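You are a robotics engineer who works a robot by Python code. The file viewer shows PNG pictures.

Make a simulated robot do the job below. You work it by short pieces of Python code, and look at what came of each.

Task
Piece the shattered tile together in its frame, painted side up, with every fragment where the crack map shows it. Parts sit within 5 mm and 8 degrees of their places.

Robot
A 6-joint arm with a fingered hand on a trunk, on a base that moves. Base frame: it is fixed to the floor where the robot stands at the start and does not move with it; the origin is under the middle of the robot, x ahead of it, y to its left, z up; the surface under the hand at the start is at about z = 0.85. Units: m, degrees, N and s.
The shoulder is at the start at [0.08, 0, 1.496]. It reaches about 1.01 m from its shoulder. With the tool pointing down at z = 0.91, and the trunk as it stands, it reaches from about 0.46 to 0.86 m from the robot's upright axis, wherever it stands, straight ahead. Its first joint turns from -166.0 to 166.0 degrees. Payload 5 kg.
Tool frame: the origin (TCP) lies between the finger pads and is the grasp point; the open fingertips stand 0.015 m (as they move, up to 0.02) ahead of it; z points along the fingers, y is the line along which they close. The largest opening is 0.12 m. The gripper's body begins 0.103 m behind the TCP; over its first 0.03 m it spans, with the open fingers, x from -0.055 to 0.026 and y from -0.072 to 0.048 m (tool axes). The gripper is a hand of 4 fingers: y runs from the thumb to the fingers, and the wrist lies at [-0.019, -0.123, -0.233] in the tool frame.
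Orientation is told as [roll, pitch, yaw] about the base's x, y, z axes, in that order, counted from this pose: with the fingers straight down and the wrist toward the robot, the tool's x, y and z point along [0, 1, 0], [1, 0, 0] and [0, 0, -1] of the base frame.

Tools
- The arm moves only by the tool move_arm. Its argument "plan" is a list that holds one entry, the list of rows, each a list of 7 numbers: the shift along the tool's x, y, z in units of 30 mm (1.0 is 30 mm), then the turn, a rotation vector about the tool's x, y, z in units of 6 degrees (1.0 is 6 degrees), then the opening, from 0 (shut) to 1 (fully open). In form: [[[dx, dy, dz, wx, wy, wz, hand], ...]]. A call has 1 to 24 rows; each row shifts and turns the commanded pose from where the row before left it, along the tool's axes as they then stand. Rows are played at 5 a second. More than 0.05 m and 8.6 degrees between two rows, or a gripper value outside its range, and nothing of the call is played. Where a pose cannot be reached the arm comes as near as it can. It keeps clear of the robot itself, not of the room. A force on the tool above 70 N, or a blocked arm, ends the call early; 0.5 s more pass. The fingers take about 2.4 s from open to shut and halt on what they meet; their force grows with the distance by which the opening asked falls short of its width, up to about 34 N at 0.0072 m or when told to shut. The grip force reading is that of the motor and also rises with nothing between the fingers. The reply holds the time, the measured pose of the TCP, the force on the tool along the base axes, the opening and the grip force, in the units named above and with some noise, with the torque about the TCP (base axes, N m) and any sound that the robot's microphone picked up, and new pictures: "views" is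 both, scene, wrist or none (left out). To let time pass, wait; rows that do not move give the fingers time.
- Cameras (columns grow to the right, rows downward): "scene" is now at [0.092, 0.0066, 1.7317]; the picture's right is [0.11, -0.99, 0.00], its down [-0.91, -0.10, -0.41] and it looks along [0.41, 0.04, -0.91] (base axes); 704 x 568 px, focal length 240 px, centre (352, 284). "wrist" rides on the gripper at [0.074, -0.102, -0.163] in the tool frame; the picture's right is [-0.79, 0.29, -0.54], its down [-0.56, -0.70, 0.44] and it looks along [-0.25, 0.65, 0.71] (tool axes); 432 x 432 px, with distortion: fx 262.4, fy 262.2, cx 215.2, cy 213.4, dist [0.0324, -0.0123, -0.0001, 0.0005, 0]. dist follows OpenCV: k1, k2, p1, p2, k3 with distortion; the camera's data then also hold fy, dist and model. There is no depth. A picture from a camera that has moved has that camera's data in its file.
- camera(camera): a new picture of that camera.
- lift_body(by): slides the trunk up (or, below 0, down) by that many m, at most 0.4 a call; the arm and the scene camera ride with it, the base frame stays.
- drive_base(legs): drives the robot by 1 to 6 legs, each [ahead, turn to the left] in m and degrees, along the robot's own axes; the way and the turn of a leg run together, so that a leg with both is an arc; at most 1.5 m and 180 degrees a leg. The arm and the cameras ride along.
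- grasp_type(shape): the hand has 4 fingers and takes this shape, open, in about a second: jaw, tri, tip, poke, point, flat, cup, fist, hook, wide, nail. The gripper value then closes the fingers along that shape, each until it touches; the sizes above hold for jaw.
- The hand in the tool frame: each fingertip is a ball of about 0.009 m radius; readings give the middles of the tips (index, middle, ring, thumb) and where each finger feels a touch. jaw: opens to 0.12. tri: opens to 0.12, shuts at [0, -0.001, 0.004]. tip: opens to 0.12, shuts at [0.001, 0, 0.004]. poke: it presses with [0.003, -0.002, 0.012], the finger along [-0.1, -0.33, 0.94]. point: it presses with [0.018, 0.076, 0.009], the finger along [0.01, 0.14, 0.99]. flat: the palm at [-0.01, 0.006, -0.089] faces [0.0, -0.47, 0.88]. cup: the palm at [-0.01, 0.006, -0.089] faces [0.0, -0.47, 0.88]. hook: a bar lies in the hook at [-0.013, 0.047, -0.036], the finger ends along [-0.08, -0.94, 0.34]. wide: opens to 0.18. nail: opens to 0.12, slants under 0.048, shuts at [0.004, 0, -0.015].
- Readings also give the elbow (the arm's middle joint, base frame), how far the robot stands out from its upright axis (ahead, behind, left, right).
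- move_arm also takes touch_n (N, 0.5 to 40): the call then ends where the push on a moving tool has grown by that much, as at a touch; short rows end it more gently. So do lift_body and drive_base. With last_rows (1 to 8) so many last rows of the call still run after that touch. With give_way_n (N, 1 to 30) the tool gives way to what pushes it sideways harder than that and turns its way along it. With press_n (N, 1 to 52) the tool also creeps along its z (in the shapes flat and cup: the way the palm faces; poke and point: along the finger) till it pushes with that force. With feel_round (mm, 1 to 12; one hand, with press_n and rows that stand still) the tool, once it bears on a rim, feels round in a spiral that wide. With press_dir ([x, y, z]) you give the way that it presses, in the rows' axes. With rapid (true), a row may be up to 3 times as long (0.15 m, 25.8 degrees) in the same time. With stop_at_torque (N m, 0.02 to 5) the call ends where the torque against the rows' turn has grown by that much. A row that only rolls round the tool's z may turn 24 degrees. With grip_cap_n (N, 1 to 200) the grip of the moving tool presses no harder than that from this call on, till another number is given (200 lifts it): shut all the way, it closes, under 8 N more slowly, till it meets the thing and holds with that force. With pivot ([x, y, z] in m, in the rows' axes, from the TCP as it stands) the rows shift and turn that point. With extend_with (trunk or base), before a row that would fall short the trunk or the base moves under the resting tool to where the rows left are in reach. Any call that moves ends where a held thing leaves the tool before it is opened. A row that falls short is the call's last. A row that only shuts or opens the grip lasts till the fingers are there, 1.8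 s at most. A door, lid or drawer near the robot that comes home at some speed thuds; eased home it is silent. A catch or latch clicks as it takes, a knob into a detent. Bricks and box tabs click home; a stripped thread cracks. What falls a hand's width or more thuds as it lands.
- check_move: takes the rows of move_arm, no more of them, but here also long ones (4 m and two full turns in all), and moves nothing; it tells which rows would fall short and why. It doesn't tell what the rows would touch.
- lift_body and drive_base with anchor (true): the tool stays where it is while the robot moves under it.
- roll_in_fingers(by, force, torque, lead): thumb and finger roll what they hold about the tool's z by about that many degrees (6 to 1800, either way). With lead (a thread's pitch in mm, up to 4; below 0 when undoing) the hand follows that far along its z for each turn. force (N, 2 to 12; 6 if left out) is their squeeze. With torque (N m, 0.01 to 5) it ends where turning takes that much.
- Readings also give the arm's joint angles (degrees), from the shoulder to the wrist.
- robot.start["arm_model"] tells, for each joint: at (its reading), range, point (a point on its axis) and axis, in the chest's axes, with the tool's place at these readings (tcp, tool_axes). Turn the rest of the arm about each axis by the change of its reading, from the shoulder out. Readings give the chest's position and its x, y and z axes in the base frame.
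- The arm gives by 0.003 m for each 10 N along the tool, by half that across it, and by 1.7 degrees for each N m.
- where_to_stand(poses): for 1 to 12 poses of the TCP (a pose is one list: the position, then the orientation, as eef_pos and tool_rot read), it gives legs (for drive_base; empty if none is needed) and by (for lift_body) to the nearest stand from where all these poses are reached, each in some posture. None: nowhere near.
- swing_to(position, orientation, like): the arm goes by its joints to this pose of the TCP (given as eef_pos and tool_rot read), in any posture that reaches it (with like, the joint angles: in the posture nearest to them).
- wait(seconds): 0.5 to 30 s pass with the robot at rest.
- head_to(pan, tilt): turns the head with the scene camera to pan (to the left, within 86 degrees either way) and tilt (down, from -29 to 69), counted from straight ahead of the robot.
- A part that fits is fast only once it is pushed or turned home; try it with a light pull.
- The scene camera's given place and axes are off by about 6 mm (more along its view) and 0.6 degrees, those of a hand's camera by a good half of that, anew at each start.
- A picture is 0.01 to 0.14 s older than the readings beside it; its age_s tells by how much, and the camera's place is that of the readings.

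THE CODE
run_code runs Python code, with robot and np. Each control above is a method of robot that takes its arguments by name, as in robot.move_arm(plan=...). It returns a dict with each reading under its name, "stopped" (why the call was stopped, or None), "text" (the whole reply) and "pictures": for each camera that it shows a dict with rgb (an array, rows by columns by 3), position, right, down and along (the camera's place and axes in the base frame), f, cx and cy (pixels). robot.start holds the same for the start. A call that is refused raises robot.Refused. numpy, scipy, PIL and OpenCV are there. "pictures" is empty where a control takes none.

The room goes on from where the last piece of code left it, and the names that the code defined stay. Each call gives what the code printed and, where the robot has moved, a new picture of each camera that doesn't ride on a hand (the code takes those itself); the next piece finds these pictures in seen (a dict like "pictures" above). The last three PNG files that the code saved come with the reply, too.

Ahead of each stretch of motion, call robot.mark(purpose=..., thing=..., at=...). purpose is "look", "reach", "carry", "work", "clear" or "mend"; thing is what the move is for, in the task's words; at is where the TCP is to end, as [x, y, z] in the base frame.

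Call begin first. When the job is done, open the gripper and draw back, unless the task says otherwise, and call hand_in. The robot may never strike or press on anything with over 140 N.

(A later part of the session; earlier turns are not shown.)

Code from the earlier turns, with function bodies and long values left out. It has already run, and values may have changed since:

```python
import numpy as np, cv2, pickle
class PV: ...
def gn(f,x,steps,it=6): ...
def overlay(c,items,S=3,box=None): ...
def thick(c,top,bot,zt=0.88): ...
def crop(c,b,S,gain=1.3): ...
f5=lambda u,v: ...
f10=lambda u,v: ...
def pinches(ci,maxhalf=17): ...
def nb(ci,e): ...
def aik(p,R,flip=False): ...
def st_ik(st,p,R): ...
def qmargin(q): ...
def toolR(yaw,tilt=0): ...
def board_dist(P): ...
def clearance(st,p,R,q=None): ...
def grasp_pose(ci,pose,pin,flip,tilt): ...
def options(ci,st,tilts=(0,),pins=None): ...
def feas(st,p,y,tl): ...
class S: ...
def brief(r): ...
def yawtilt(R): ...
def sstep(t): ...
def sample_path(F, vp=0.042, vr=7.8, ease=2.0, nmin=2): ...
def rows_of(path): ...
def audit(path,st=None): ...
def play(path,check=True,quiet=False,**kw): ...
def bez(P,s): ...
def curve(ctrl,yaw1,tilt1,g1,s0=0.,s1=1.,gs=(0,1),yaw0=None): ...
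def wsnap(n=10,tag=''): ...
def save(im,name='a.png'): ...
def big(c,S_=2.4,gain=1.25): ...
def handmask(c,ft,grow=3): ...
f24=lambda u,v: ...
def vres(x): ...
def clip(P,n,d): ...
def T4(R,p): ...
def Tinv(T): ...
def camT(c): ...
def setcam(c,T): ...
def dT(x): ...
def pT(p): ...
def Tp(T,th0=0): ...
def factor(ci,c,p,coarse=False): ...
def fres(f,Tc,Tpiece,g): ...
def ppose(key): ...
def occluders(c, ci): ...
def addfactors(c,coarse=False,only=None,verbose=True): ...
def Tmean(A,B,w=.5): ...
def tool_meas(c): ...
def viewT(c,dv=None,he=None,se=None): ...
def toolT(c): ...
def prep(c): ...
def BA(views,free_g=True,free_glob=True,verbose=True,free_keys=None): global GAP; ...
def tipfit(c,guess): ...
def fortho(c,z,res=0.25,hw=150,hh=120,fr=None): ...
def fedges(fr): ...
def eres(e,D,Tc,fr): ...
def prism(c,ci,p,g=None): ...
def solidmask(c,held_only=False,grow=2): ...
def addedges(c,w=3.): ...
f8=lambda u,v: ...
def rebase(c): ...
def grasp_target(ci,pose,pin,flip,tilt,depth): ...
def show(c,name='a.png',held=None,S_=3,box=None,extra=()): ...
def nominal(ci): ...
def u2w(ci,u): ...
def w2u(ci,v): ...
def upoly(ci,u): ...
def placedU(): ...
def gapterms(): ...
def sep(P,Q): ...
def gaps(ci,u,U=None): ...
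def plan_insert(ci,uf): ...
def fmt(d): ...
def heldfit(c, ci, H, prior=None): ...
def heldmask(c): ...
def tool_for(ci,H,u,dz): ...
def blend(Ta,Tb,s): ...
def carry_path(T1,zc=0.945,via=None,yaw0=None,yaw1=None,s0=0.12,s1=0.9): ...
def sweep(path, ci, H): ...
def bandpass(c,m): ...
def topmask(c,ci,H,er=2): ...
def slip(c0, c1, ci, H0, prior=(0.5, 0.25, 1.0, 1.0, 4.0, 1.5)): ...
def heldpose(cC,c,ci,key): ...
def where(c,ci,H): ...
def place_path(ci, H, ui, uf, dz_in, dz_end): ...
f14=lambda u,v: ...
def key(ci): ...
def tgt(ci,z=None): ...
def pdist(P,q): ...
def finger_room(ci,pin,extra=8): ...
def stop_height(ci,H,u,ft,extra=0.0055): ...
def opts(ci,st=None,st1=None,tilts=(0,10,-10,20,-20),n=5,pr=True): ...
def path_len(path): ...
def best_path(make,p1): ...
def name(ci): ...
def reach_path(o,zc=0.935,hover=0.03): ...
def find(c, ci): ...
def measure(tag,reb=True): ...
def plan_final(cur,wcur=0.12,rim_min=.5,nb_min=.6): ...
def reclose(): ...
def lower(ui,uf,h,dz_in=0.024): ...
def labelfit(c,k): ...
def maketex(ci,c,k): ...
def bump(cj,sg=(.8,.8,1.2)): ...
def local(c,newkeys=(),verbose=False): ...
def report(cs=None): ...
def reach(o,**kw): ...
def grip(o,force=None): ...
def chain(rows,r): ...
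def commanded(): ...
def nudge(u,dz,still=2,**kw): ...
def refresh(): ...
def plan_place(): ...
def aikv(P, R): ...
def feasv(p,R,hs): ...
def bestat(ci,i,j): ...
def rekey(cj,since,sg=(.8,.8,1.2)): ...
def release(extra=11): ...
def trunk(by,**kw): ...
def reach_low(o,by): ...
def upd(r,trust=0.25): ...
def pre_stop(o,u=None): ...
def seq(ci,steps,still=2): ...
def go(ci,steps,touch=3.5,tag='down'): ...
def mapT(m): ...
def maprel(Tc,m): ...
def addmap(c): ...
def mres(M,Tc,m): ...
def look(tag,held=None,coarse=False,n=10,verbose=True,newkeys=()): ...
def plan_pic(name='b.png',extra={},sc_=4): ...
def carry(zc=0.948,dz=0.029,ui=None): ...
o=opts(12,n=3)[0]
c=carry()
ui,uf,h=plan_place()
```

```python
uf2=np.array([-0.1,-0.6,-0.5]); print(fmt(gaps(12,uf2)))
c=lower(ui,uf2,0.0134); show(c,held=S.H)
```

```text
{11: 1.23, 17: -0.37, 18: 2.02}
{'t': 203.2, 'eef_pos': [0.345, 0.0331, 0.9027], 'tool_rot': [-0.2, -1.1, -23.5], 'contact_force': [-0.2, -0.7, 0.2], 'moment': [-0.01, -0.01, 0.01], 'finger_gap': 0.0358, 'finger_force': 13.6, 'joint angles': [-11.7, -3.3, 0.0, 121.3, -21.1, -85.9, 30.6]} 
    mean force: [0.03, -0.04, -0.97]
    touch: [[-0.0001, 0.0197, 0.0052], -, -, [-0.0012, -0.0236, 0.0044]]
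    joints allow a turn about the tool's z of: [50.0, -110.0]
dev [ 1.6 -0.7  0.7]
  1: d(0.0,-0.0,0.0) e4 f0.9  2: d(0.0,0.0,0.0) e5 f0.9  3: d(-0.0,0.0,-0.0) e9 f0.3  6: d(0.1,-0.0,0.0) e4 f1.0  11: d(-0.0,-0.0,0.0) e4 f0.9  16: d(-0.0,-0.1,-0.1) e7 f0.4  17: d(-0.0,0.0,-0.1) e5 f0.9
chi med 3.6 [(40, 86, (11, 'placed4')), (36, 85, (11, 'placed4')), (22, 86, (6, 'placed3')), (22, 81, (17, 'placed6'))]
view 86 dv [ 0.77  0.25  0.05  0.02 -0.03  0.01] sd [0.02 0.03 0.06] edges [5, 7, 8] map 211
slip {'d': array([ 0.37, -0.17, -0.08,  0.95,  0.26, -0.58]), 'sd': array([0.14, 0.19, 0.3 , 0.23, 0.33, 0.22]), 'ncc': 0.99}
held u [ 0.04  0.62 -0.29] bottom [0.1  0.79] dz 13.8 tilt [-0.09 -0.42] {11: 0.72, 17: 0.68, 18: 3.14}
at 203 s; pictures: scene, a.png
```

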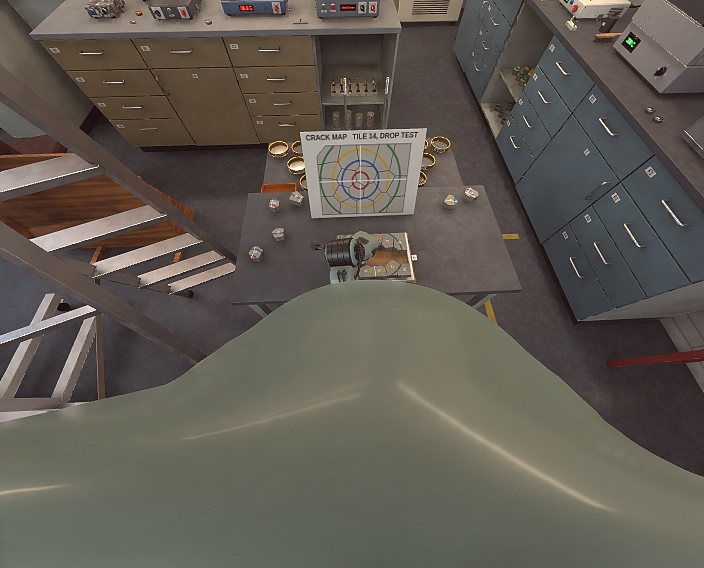

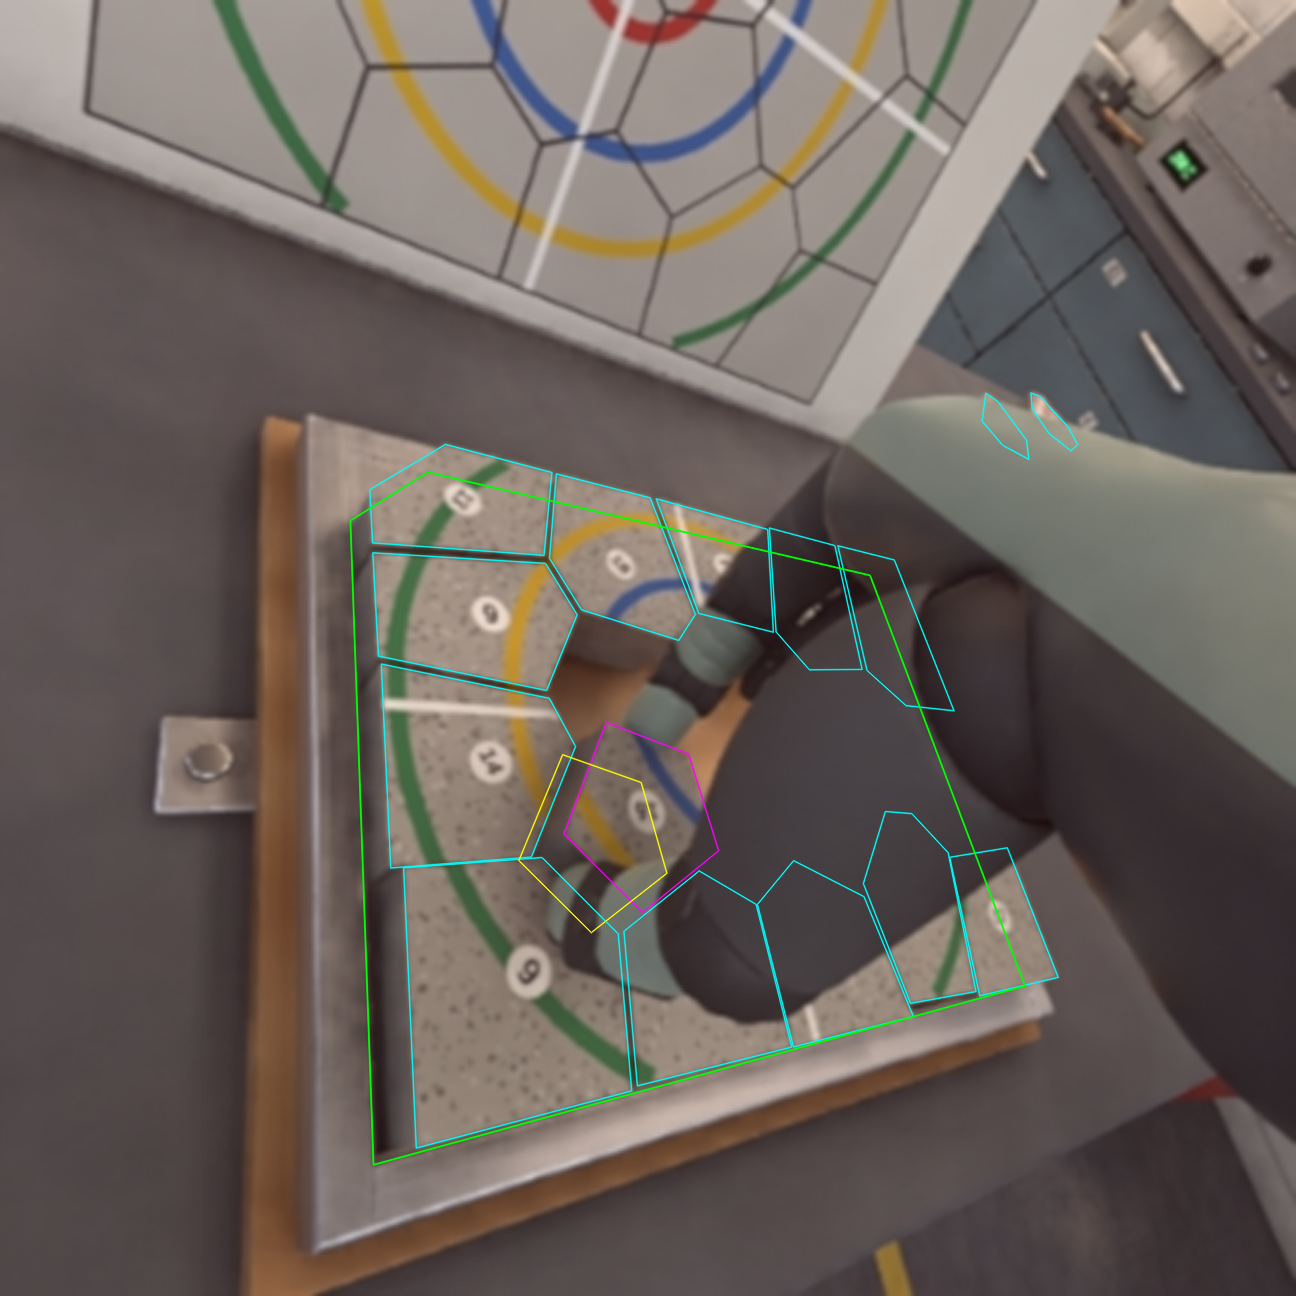

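```python
c=nudge(np.array([-0.2,-0.6,-0.5]),0.0134,touch_n=3)
```

```text
{'t': 204.0, 'eef_pos': [0.3429, 0.0329, 0.9018], 'tool_rot': [-0.5, -0.6, -24.0], 'contact_force': [0.7, -1.2, -0.3], 'moment': [0.02, 0.0, -0.01], 'finger_gap': 0.0358, 'finger_force': 14.1, 'joint angles': [-11.7, -3.0, 0.0, 121.2, -21.3, -86.7, 30.9]} 
    mean force: [1.04, -0.65, -0.73]
    touch: [[0.0002, 0.0201, 0.005], -, -, [-0.0001, -0.0221, 0.0043]]
    joints allow a turn about the tool's z of: [50.0, -110.0]
  1: d(0.0,-0.0,0.0) e4 f0.9  2: d(0.0,-0.0,0.0) e5 f0.9  3: d(0.0,0.0,-0.0) e10 f0.3  6: d(0.0,-0.0,0.0) e4 f1.0  11: d(-0.0,-0.0,0.1) e4 f1.0  16: d(-0.0,0.0,-0.0) e7 f0.4  17: d(-0.4,0.2,-0.4) e4 f0.9
chi med 3.7 [(781, 87, (17, 'placed6')), (47, 87, (11, 'placed4')), (39, 86, (11, 'placed4')), (35, 85, (11, 'placed4'))]
view 87 dv [ 0.64 -0.01  0.64 -0.01  0.01  0.03] sd [0.03 0.04 0.06] edges [5, 7, 8] map 199
slip {'d': array([ 0.8 ,  0.1 ,  0.  ,  1.05, -0.  ,  1.07]), 'sd': array([0.14, 0.19, 0.3 , 0.26, 0.36, 0.24]), 'ncc': 0.988}
held u [ 0.17 -0.12 -2.44] bottom [ 0.29 -0.27] dz 13.3 tilt [-0.35  0.31] {11: 0.82, 17: -0.28, 18: 1.79}
at 204 s; pictures: scene
```

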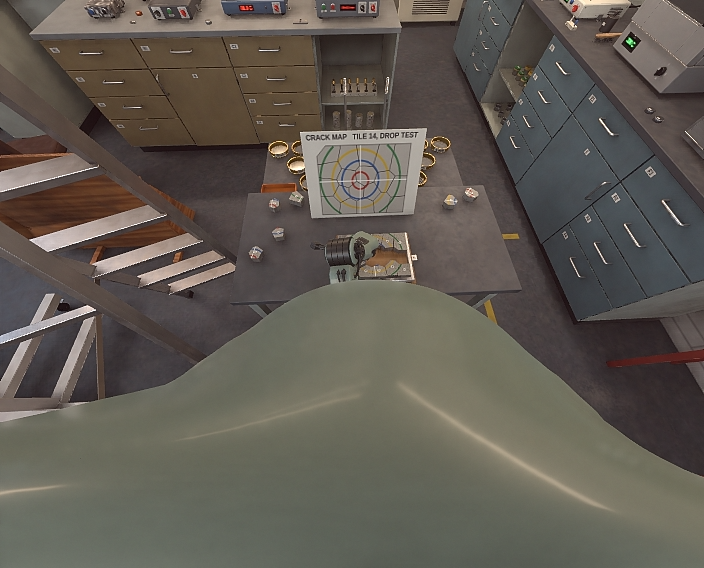

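```python
rekey(17,87); c=release(); show(c)
```

```text
{'t': 205.6, 'eef_pos': [0.3427, 0.0332, 0.9019], 'tool_rot': [-0.5, -0.6, -24.0], 'contact_force': [0.2, -0.3, 0.6], 'moment': [-0.02, -0.03, 0.01], 'finger_gap': 0.0529, 'finger_force': 0.0, 'joint angles': [-11.8, -3.1, 0.0, 121.3, -21.4, -86.7, 30.9]} 
    mean force: [0.24, -0.2, -0.07]
    joints allow a turn about the tool's z of: [50.0, -110.0]
  1: d(0.0,-0.0,0.0) e4 f0.9  2: d(0.0,-0.0,0.1) e6 f0.9  3: d(0.0,0.0,-0.1) e9 f0.3  6: d(0.0,-0.0,0.0) e4 f1.0  11: d(-0.0,-0.0,0.0) e4 f1.0  12: d(0.0,-0.0,0.0) e5 f0.8  16: d(-0.0,-0.0,-0.3) e6 f0.4  17: d(-0.0,-0.0,-0.0) e4 f0.9
chi med 3.0 [(56, 88, (11, 'placed5')), (44, 87, (11, 'placed4')), (40, 86, (11, 'placed4')), (35, 85, (11, 'placed4'))]
view 88 dv [ 0.63 -0.04  0.56 -0.02  0.01  0.02] sd [0.04 0.05 0.07] edges [5, 7, 8] map 199
fit shift on release [ 2.68 -0.73  0.72]
  cell 12 u [ 2.85 -0.85 -1.72] sd [0.05 0.06 0.24] {11: 3.74, 17: 1.87, 18: 0.36}
  cell 17 u [ 1.73 -0.5  -0.98] sd [0.06 0.05 0.06] {11: 0.54, 12: 1.87, 18: 1.94, 'L': 2.95, 'B': 0.87}
  cell 18 u [ 2.29 -0.16 -0.75] sd [0.8 0.8 1.2] {12: 0.36, 17: 1.94, 19: 0.47, 'B': 1.33}
  cell 11 u [-0.5  -1.07 -0.08] sd [0.05 0.05 0.11] {6: 1.83, 12: 3.74, 17: 0.54, 'L': 1.12}
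at 206 s; pictures: scene, a.png
```

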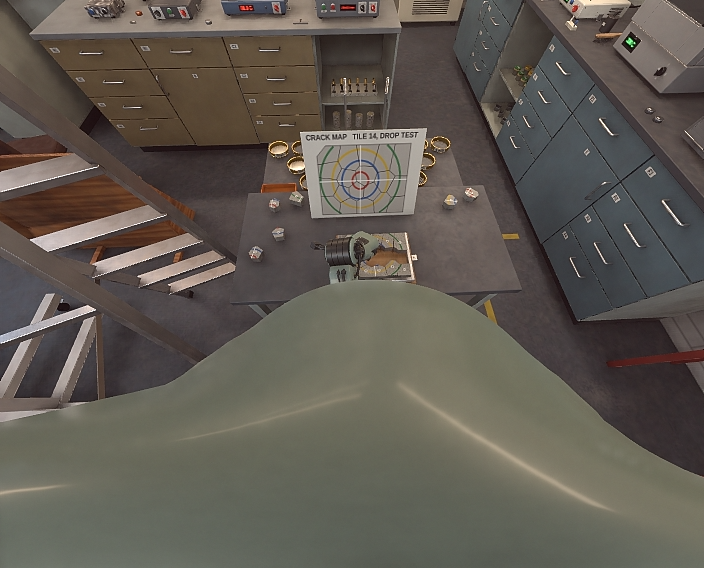

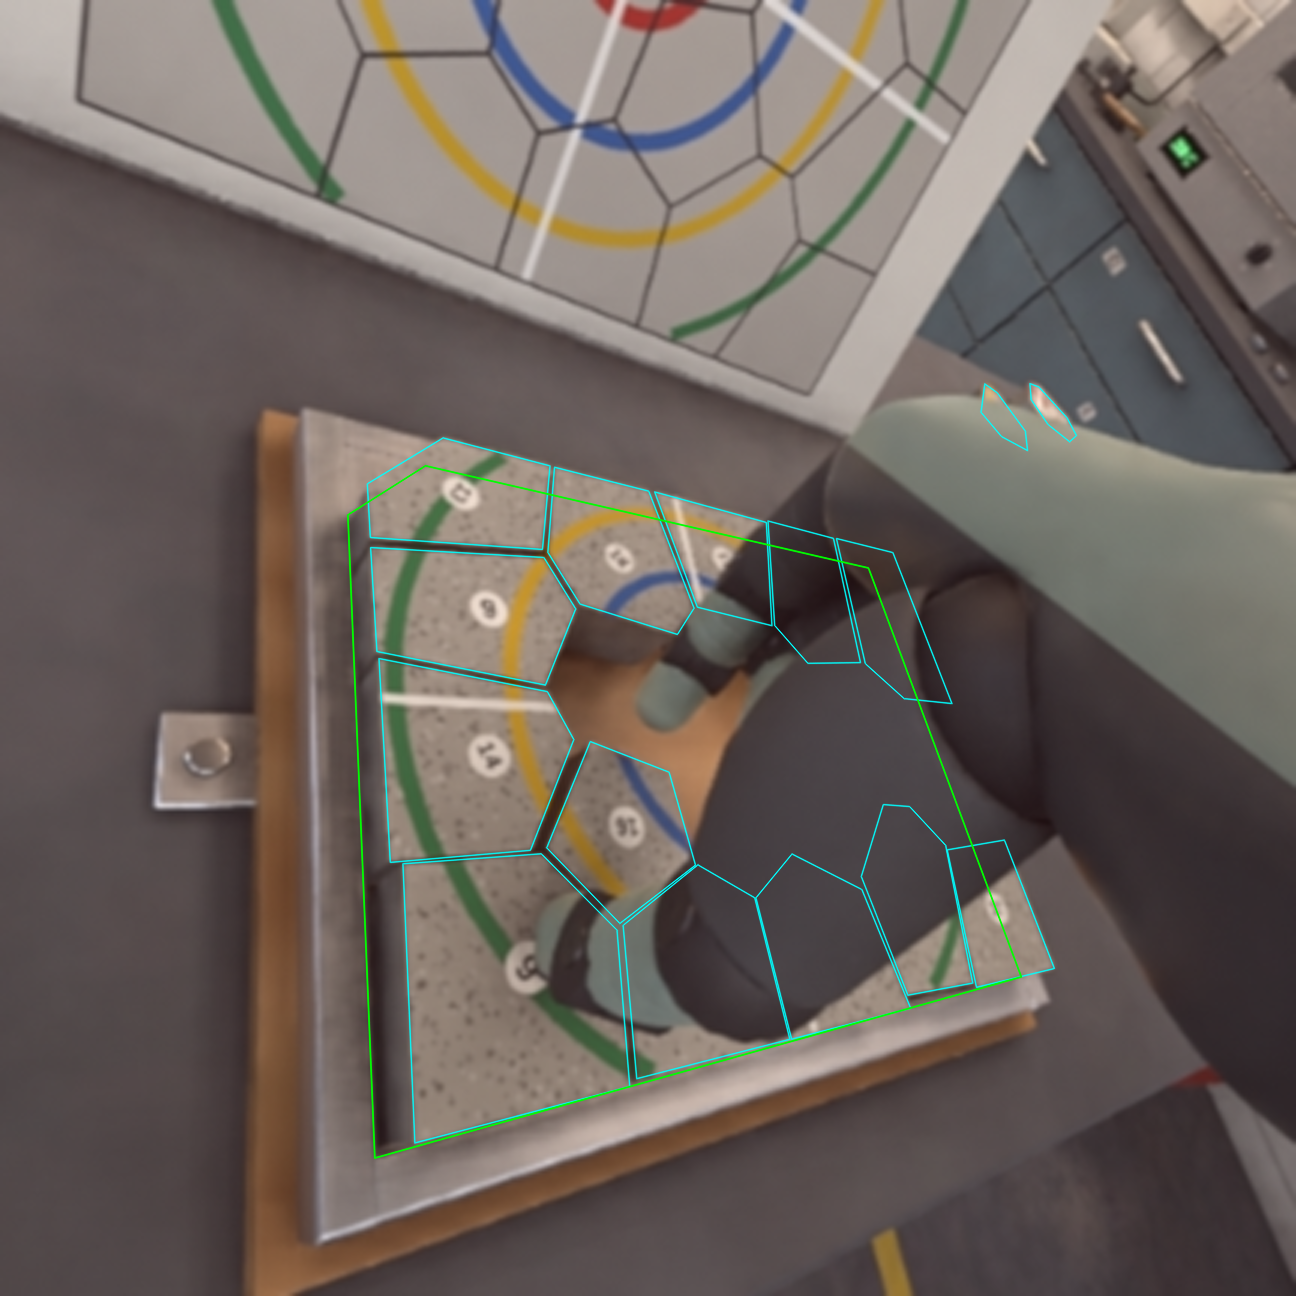

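```python
o=opts(7,n=3)[0]; c=reach(o); show(c); print(find(c,7))
```

```text
7 0 c1.3 nb[13, 6] dev11 off1 mg9 w46 tl0 -41>59 m7,12 board0.133 room0.039
7 1 c1.4 nb[13, 6] dev11 off1 mg9 w46 tl5 -41>59 m10,9 board0.129 room0.039
7 2 c1.4 nb[13, 6] dev11 off1 mg9 w46 tl-5 -41>59 m5,15 board0.137 room0.039
path {'n': 13, 'margin': 5.3, 'board': 0.172, 'elbow': 0.043, 'dq': 9} bow 0 s0 0.1
  7: d(-0.0,-0.0,-0.0) e5 f0.9  10: d(0.2,0.1,0.1) e5 f1.5  13: d(-0.1,-0.0,0.1) e5 f1.4  14: d(0.0,0.0,0.2) e4 f1.3
chi med 3.9 [(56, 88, (11, 'placed5')), (44, 87, (11, 'placed4')), (24, 88, (6, 'placed4')), (23, 87, (6, 'placed3'))]
view 89 dv [-0.18 -1.07 -0.25  0.16  0.1   0.01] sd [0.09 0.11 0.18] edges [] map 157
rebase (array([-0.7,  0.5,  1. ]), array([ 0.3 , -0.05, -0.07]))
True
at 209 s; pictures: scene, a.png
```

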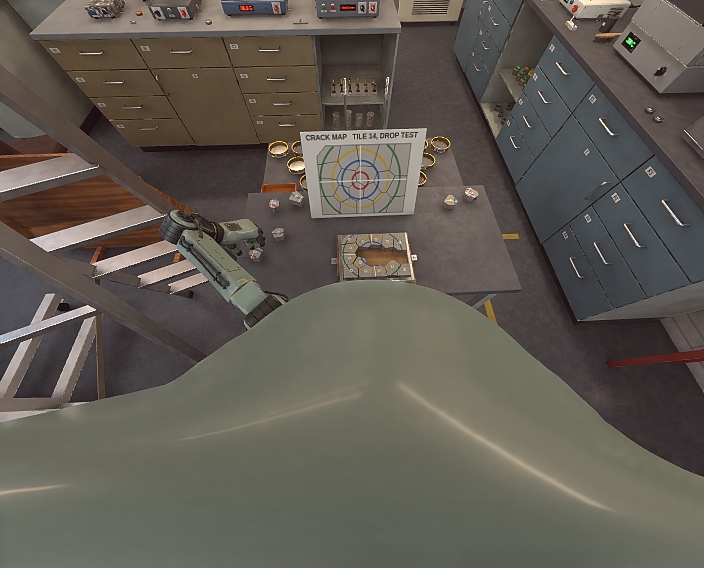

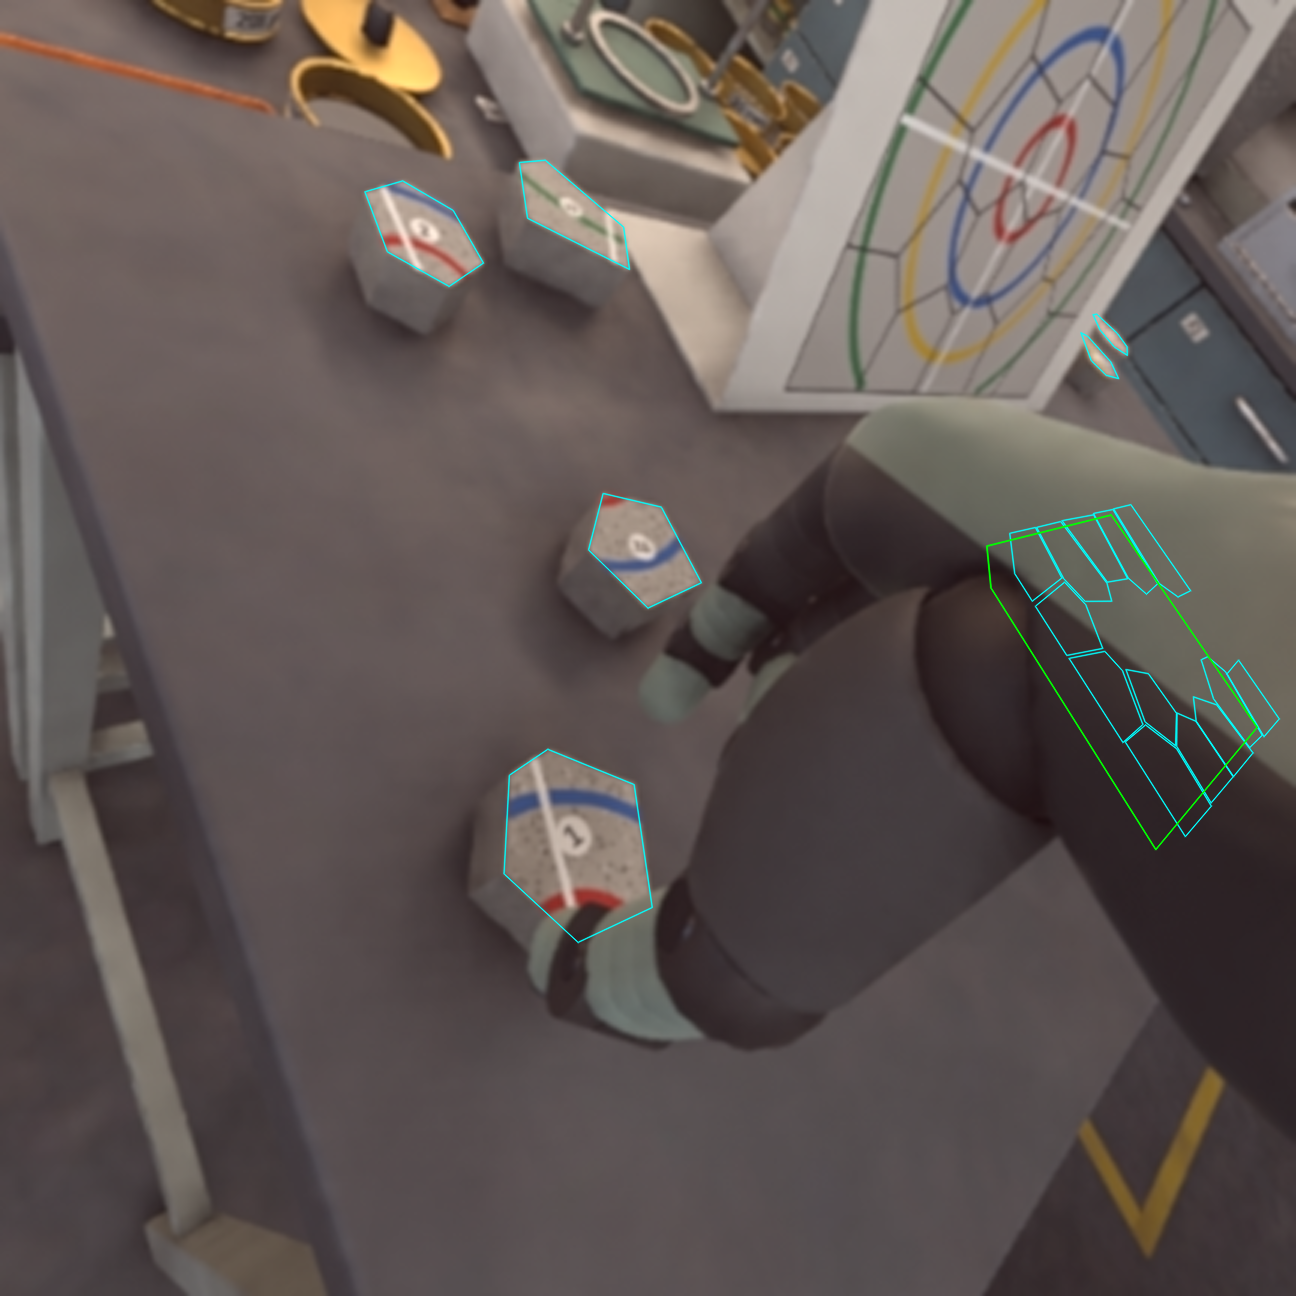

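```python
c=grip(o,force=14); show(c,held=S.H); ui,uf,h=plan_place()
for u in ([-1,0.5,0],[2,0,0],[4,-0.5,0],[6,-1,0]): print(u,fmt(gaps(7,np.array(u,float))))
```

```text
texture 0.93
grasp error mm [ 0.4  1.  -0.1]
{'t': 212.0, 'eef_pos': [0.3467, 0.415, 0.8786], 'tool_rot': [-0.2, 0.3, -41.4], 'contact_force': [0.4, -0.2, 0.5], 'moment': [-0.01, -0.02, 0.0], 'finger_gap': 0.0407, 'finger_force': 14.2, 'joint angles': [-54.0, 32.9, 0.0, 66.4, -37.2, -100.9, 88.7]} 
    mean force: [0.02, 0.1, 0.1]
    touch: [[-0.0009, 0.0204, 0.0055], -, -, [-0.0028, -0.0254, 0.0035]]
    joints allow a turn about the tool's z of: [40.0, -190.0]
closure {'d': array([-0.37,  0.08,  0.02,  0.7 , -0.  , -0.  ]), 'sd': array([0.02, 0.04, 0.05, 0.1 , 0.02, 0.02]), 'e': 3.4, 'frac': np.float64(0.82)} w 45.7 top z in tool 0.7
final [-0.58  0.39 -0.36] {2: 1.75, 6: 1.13, 11: 1.93, 12: 1.25} later gaps [0.48 1.4 ] | insert [ 2.95 -0.1   0.14] {2: 1.76, 6: 4.53, 11: 4.98, 12: 1.76} | stop 0.0149 6
[-1, 0.5, 0] {2: 1.82, 6: 0.8, 11: 1.6, 12: 1.16}
[2, 0, 0] {2: 1.79, 6: 3.67, 11: 4.16, 12: 1.6}
[4, -0.5, 0] {2: 1.93, 6: 5.66, 11: 5.81, 12: 1.73}
[6, -1, 0] {2: 2.08, 12: 1.93}
at 212 s; pictures: scene, a.png
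```

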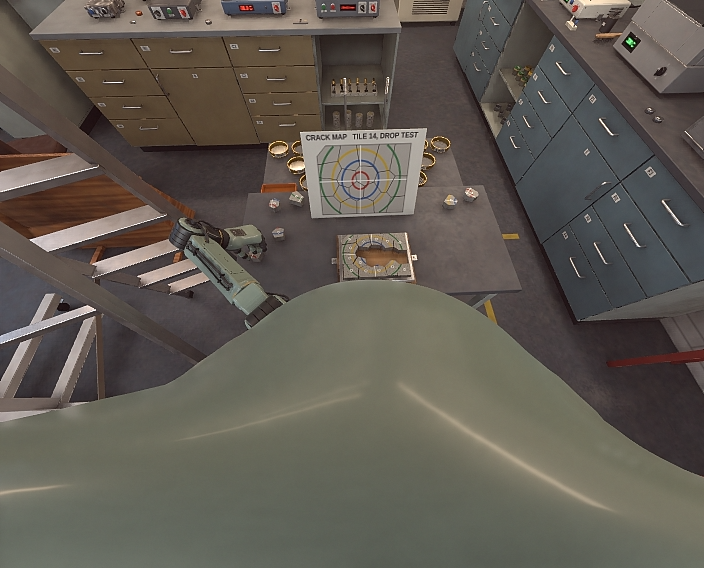

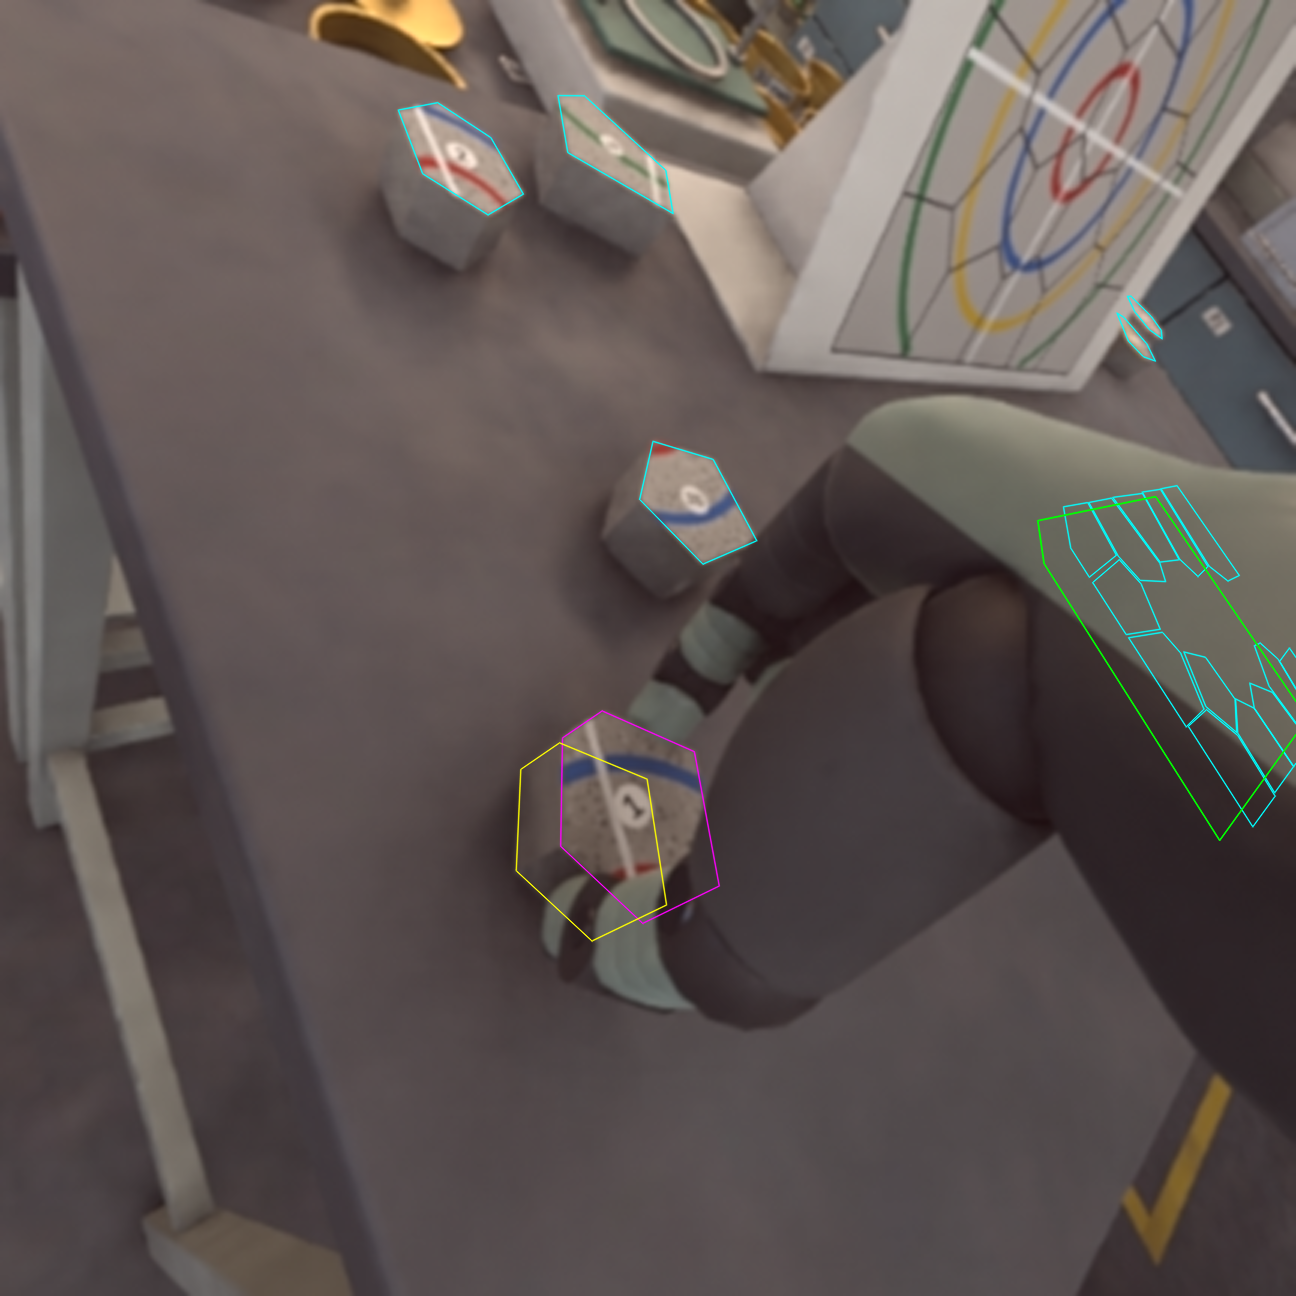

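```python
c=carry(ui=np.array([5,-0.6,0.])); refresh(); ui,uf,h=plan_place(); show(c,held=S.H); report([12,18,2,6,11])
```

```text
path {'n': 18, 'margin': 7.5, 'board': 0.146, 'elbow': 0.051, 'dq': 12} bow 0 s0 0.1
sweep 0.005
{'t': 216.1, 'eef_pos': [0.3849, 0.0197, 0.9194], 'tool_rot': [-0.5, 0.7, 58.2], 'contact_force': [0.2, -0.7, -1.2], 'moment': [0.0, -0.01, 0.05], 'finger_gap': 0.0405, 'finger_force': 14.3, 'joint angles': [11.8, 13.5, 0.0, 104.5, 34.3, -101.1, -58.2]} 
    mean force: [0.32, -0.14, -1.04]
    touch: [[-0.0006, 0.0216, 0.0048], -, -, [-0.0023, -0.0253, 0.0036]]
    joints allow a turn about the tool's z of: [130.0, -30.0]
  4: d(-0.1,-0.1,-0.0) e4 f1.0  6: d(0.0,0.1,0.3) e5 f0.6  11: d(-0.0,0.0,0.1) e4 f0.9  12: d(0.0,-0.0,-0.1) e5 f1.0  14: d(-0.1,0.1,0.0) e4 f1.7  17: d(0.0,-0.0,0.0) e5 f0.9  18: d(-0.0,-0.0,-0.0) e5 f0.9  19: d(0.0,-0.0,-0.0) e4 f0.9
chi med 3.8 [(60, 88, (11, 'placed5')), (44, 87, (11, 'placed4')), (42, 92, (11, 'placed5')), (29, 88, (6, 'placed4'))]
view 92 dv [ 0.46  0.11  0.03  0.02 -0.16  0.07] sd [0.04 0.04 0.05] edges [5, 8] map 0
slip {'d': array([-0.07,  0.09, -0.31,  0.72,  0.01, -0.09]), 'sd': array([0.1 , 0.15, 0.23, 0.16, 0.24, 0.12]), 'ncc': 0.99}
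rebase (array([-0.6, -0.6,  2.6]), array([-0.4 , -0.17, -0.28]))
held u [ 5.56 -1.24 -0.26] bottom [ 6.   -1.39] dz 32.5 tilt [-1.1  0.2] {2: 2.39, 12: 1.49}
zp-zt 9.10 top z in tool 0.3 rebase (array([ 0. , -0.1,  0.1]), array([0.01, 0.03, 0.  ]))
held u [ 5.67 -1.49 -0.3 ] bottom [ 6.14 -1.66] dz 32.9 tilt [-1.18  0.23] {2: 2.64, 12: 1.29}
final [-0.57  0.42 -0.4 ] {2: 1.73, 6: 1.13, 11: 1.92, 12: 1.15} later gaps [0.48 1.42] | insert [ 3.27 -0.09  0.13] {2: 1.73, 6: 4.85, 11: 5.26, 12: 1.72} | stop 0.0151 6
  cell 12 u [ 2.87 -0.79 -2.08] sd [0.09 0.09 0.13] {11: 3.64, 17: 1.8, 18: 0.85}
  cell 18 u [ 2.55 -0.62 -0.76] sd [0.09 0.11 0.11] {12: 0.85, 17: 2.24, 19: 0.49, 'B': 0.86}
  cell 2 u [-0.32  0.81  0.14] sd [0.08 0.08 0.06] {1: 1.66, 3: 1.75, 6: 2.56, 'T': 0.93}
  cell 6 u [-0.88 -0.57  0.08] sd [0.09 0.08 0.13] {1: 2.86, 2: 2.56, 11: 1.82, 'L': 0.77}
  cell 11 u [-0.5  -1.04 -0.04] sd [0.09 0.09 0.09] {6: 1.82, 12: 3.64, 17: 0.52, 'L': 1.16}
at 216 s; pictures: scene, a.png
```

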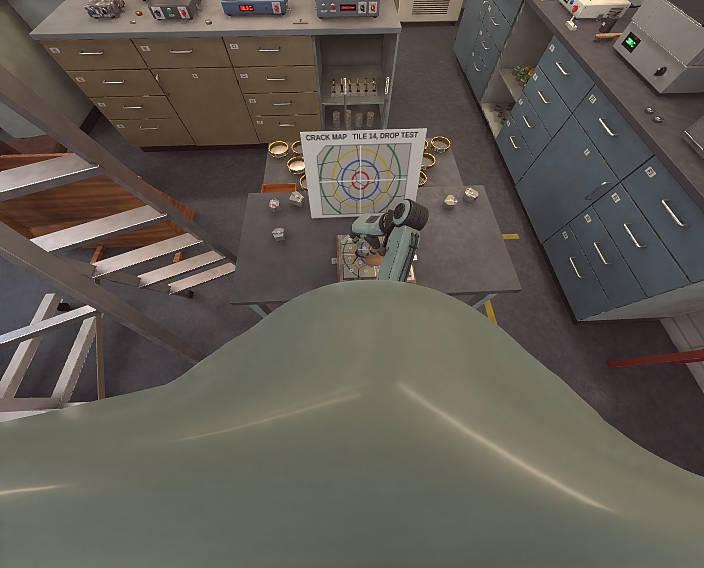

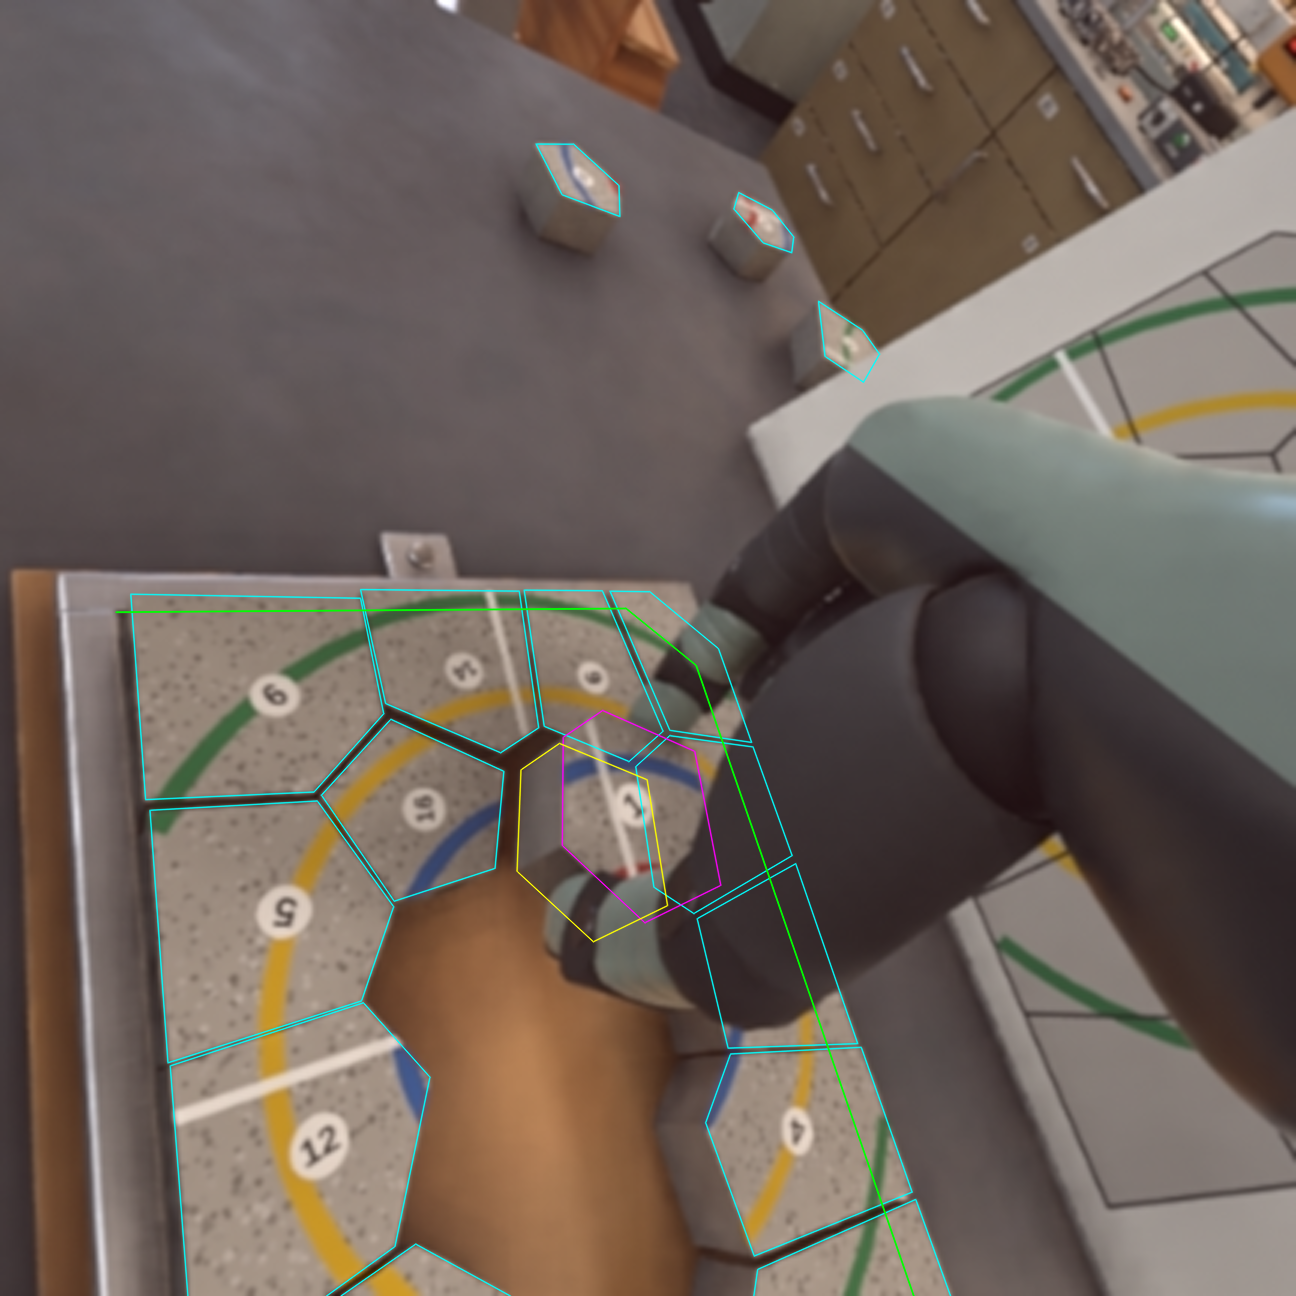

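```python
u0=np.array([5.3,-0.8,0.]); uf2=np.array([-1.0,0.5,-0.3]); print(fmt(gaps(7,u0)),fmt(gaps(7,uf2)),S.st,S.dev)
m=lambda s:u0+(uf2-u0)*s
c=go(7,[(u0,0.029),(u0,0.0255),(u0,0.0222),(m(.25),0.019),(m(.65),0.0168),(m(1),0.0155)]); show(c,held=S.H); print(S.dev)
```

```text
{2: 2.03, 6: 6.96, 11: 6.88, 12: 1.74} {2: 1.76, 6: 0.74, 11: 1.57, 12: 1.07} (-0.1853, 0.0, 0.0, -0.07999999999999999) [-0.00044547 -0.00060226  0.00245049]
{'t': 217.9, 'eef_pos': [0.3858, 0.0256, 0.9019], 'tool_rot': [-0.4, -0.5, 58.7], 'contact_force': [-1.2, -0.5, -1.4], 'moment': [-0.01, -0.02, 0.02], 'finger_gap': 0.0407, 'finger_force': 13.8, 'joint angles': [11.6, 12.5, 0.0, 102.3, 35.2, -98.1, -59.9]} 
    mean force: [0.46, -0.16, -0.43]
    touch: [[-0.001, 0.0217, 0.0041], -, -, [-0.0008, -0.0252, 0.0034]]
    joints allow a turn about the tool's z of: [140.0, -30.0]
  4: d(-0.0,-0.0,0.0) e4 f1.0  6: d(0.1,0.1,0.7) e7 f0.5  11: d(-0.0,-0.0,0.0) e5 f0.9  12: d(0.0,-0.0,0.1) e5 f0.9  14: d(-0.1,0.1,-0.6) e4 f1.7  17: d(0.0,0.0,0.0) e5 f0.9  18: d(-0.0,-0.0,0.0) e5 f0.9  19: d(-0.0,-0.0,0.0) e4 f0.7
chi med 4.9 [(59, 88, (11, 'placed5')), (47, 93, (11, 'placed5')), (42, 87, (11, 'placed4')), (38, 92, (11, 'placed5'))]
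view 93 dv [ 0.56  0.18 -0.23  0.02 -0.02  0.04] sd [0.03 0.03 0.04] edges [5, 8] map 0
slip {'d': array([ 0.06,  0.16, -0.29,  0.83,  0.2 ,  0.32]), 'sd': array([0.1 , 0.15, 0.23, 0.16, 0.24, 0.12]), 'ncc': 0.99}
held u [-0.41  0.54 -0.19] bottom [-0.41  0.51] dz 14.7 tilt [-0.02  0.06] {2: 1.68, 6: 1.28, 11: 2.12, 12: 1.23}
[ 0.00019225 -0.0007982  -0.0009185 ]
at 218 s; pictures: scene, a.png
```

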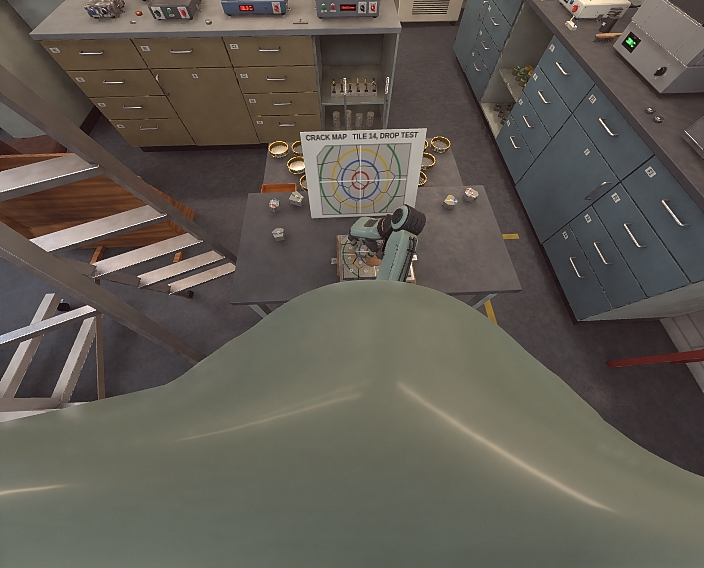

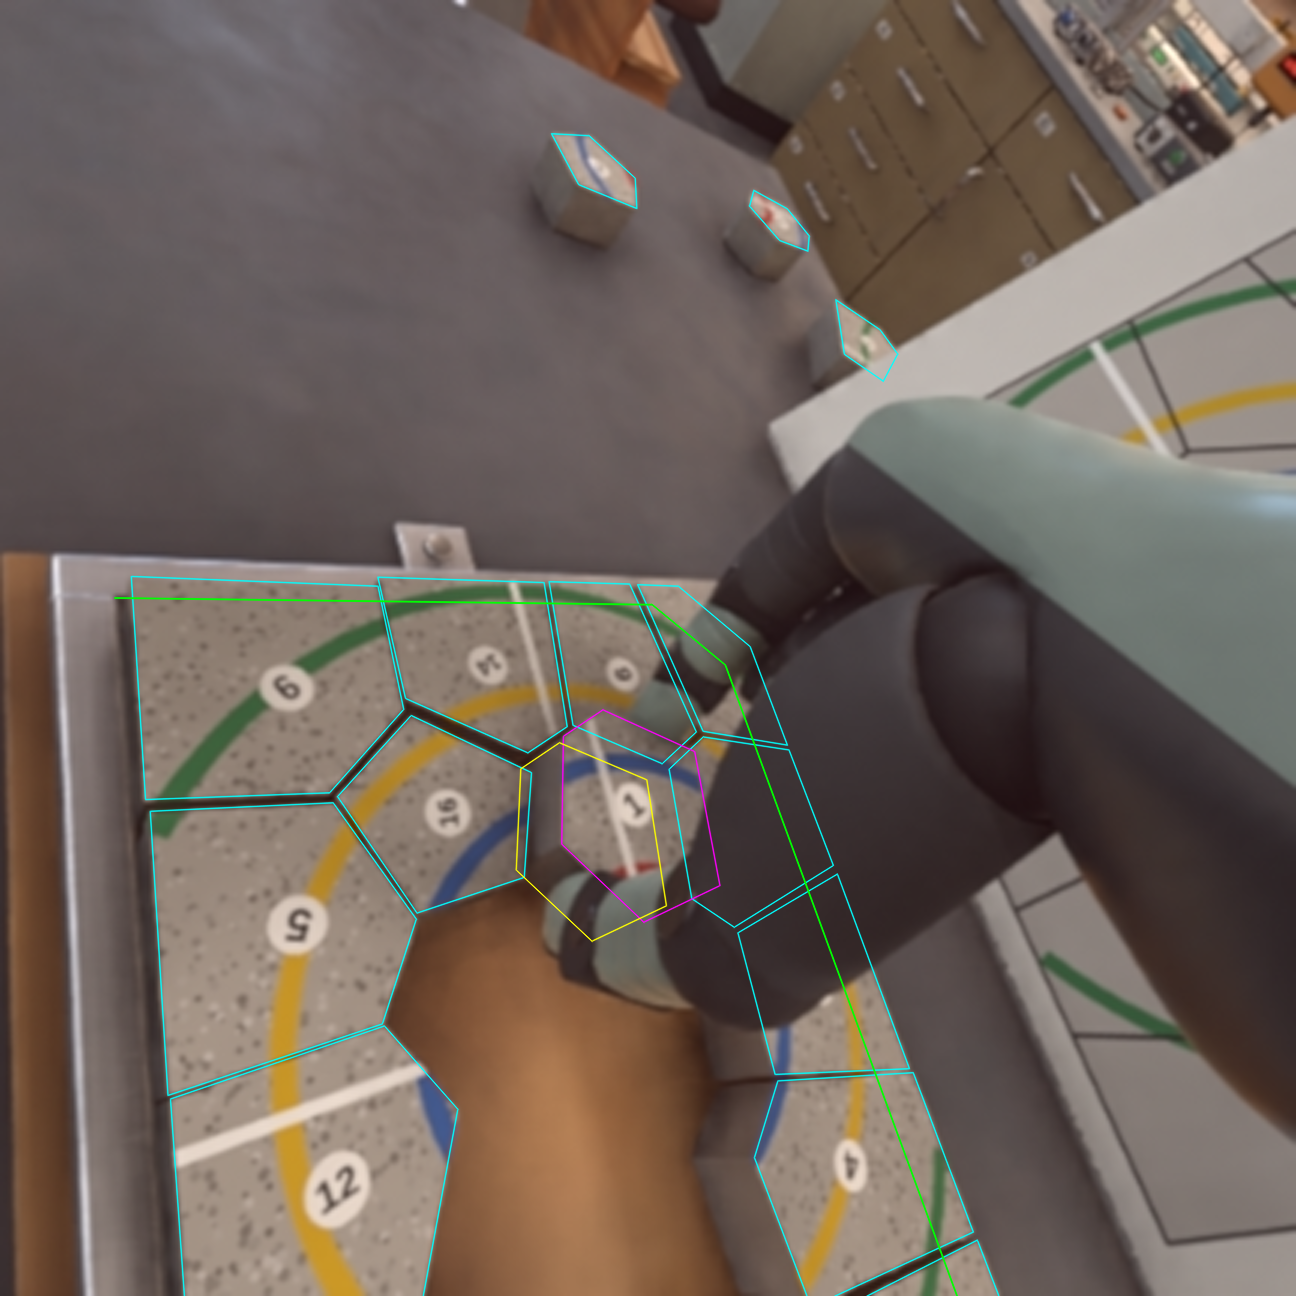

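```python
c=release(); show(c)
```

```text
{'t': 219.3, 'eef_pos': [0.3857, 0.0256, 0.9021], 'tool_rot': [-0.4, -0.5, 58.7], 'contact_force': [-0.9, 0.2, 0.3], 'moment': [0.04, -0.02, -0.03], 'finger_gap': 0.057, 'finger_force': 0.0, 'joint angles': [11.6, 12.5, 0.0, 102.3, 35.1, -98.1, -59.9]} 
    mean force: [0.23, -0.13, -0.21]
    joints allow a turn about the tool's z of: [140.0, -30.0]
  4: d(-0.0,-0.0,-0.0) e4 f1.0  6: d(0.0,-0.0,0.0) e6 f0.6  7:BAD d(-3.9,2.4,-1.6) e15 f0.8  11: d(-0.0,0.0,-0.0) e6 f0.9  12: d(-0.0,-0.0,0.0) e5 f0.9  14: d(-0.0,0.1,-0.2) e4 f1.7  17: d(-0.0,-0.0,0.0) e5 f0.9  18: d(-0.0,-0.0,0.0) e5 f0.9  19: d(0.0,-0.0,0.0) e4 f0.7
chi med 6.1 [(59, 88, (11, 'placed5')), (47, 93, (11, 'placed5')), (42, 87, (11, 'placed4')), (38, 92, (11, 'placed5'))]
view 94 dv [ 0.52  0.23 -0.18  0.   -0.04  0.03] sd [0.05 0.03 0.07] edges [5, 8] map 0
NO FIT shift on release [0. 0. 0.]
  cell 7 u [-0.41  0.54 -0.19] sd [0. 0. 0.] {2: 1.65, 6: 1.19, 11: 2.13, 12: 2.05}
  cell 11 u [-0.46 -1.07 -0.11] sd [0.05 0.08 0.13] {6: 1.61, 7: 2.13, 12: 3.93, 17: 0.47, 'L': 1.17}
  cell 12 u [ 2.67 -1.38 -1.37] sd [0.05 0.06 0.17] {7: 2.05, 11: 3.93, 17: 1.32, 18: 0.54}
  cell 2 u [-0.32  0.81  0.14] sd [0.8 0.8 1.2] {1: 1.66, 3: 1.75, 6: 2.46, 7: 1.65, 'T': 0.93}
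  cell 6 u [-0.87 -0.51  0.66] sd [0.07 0.07 0.25] {1: 2.55, 2: 2.46, 7: 1.19, 11: 1.61, 'L': 0.64}
at 219 s; pictures: scene, a.png
```

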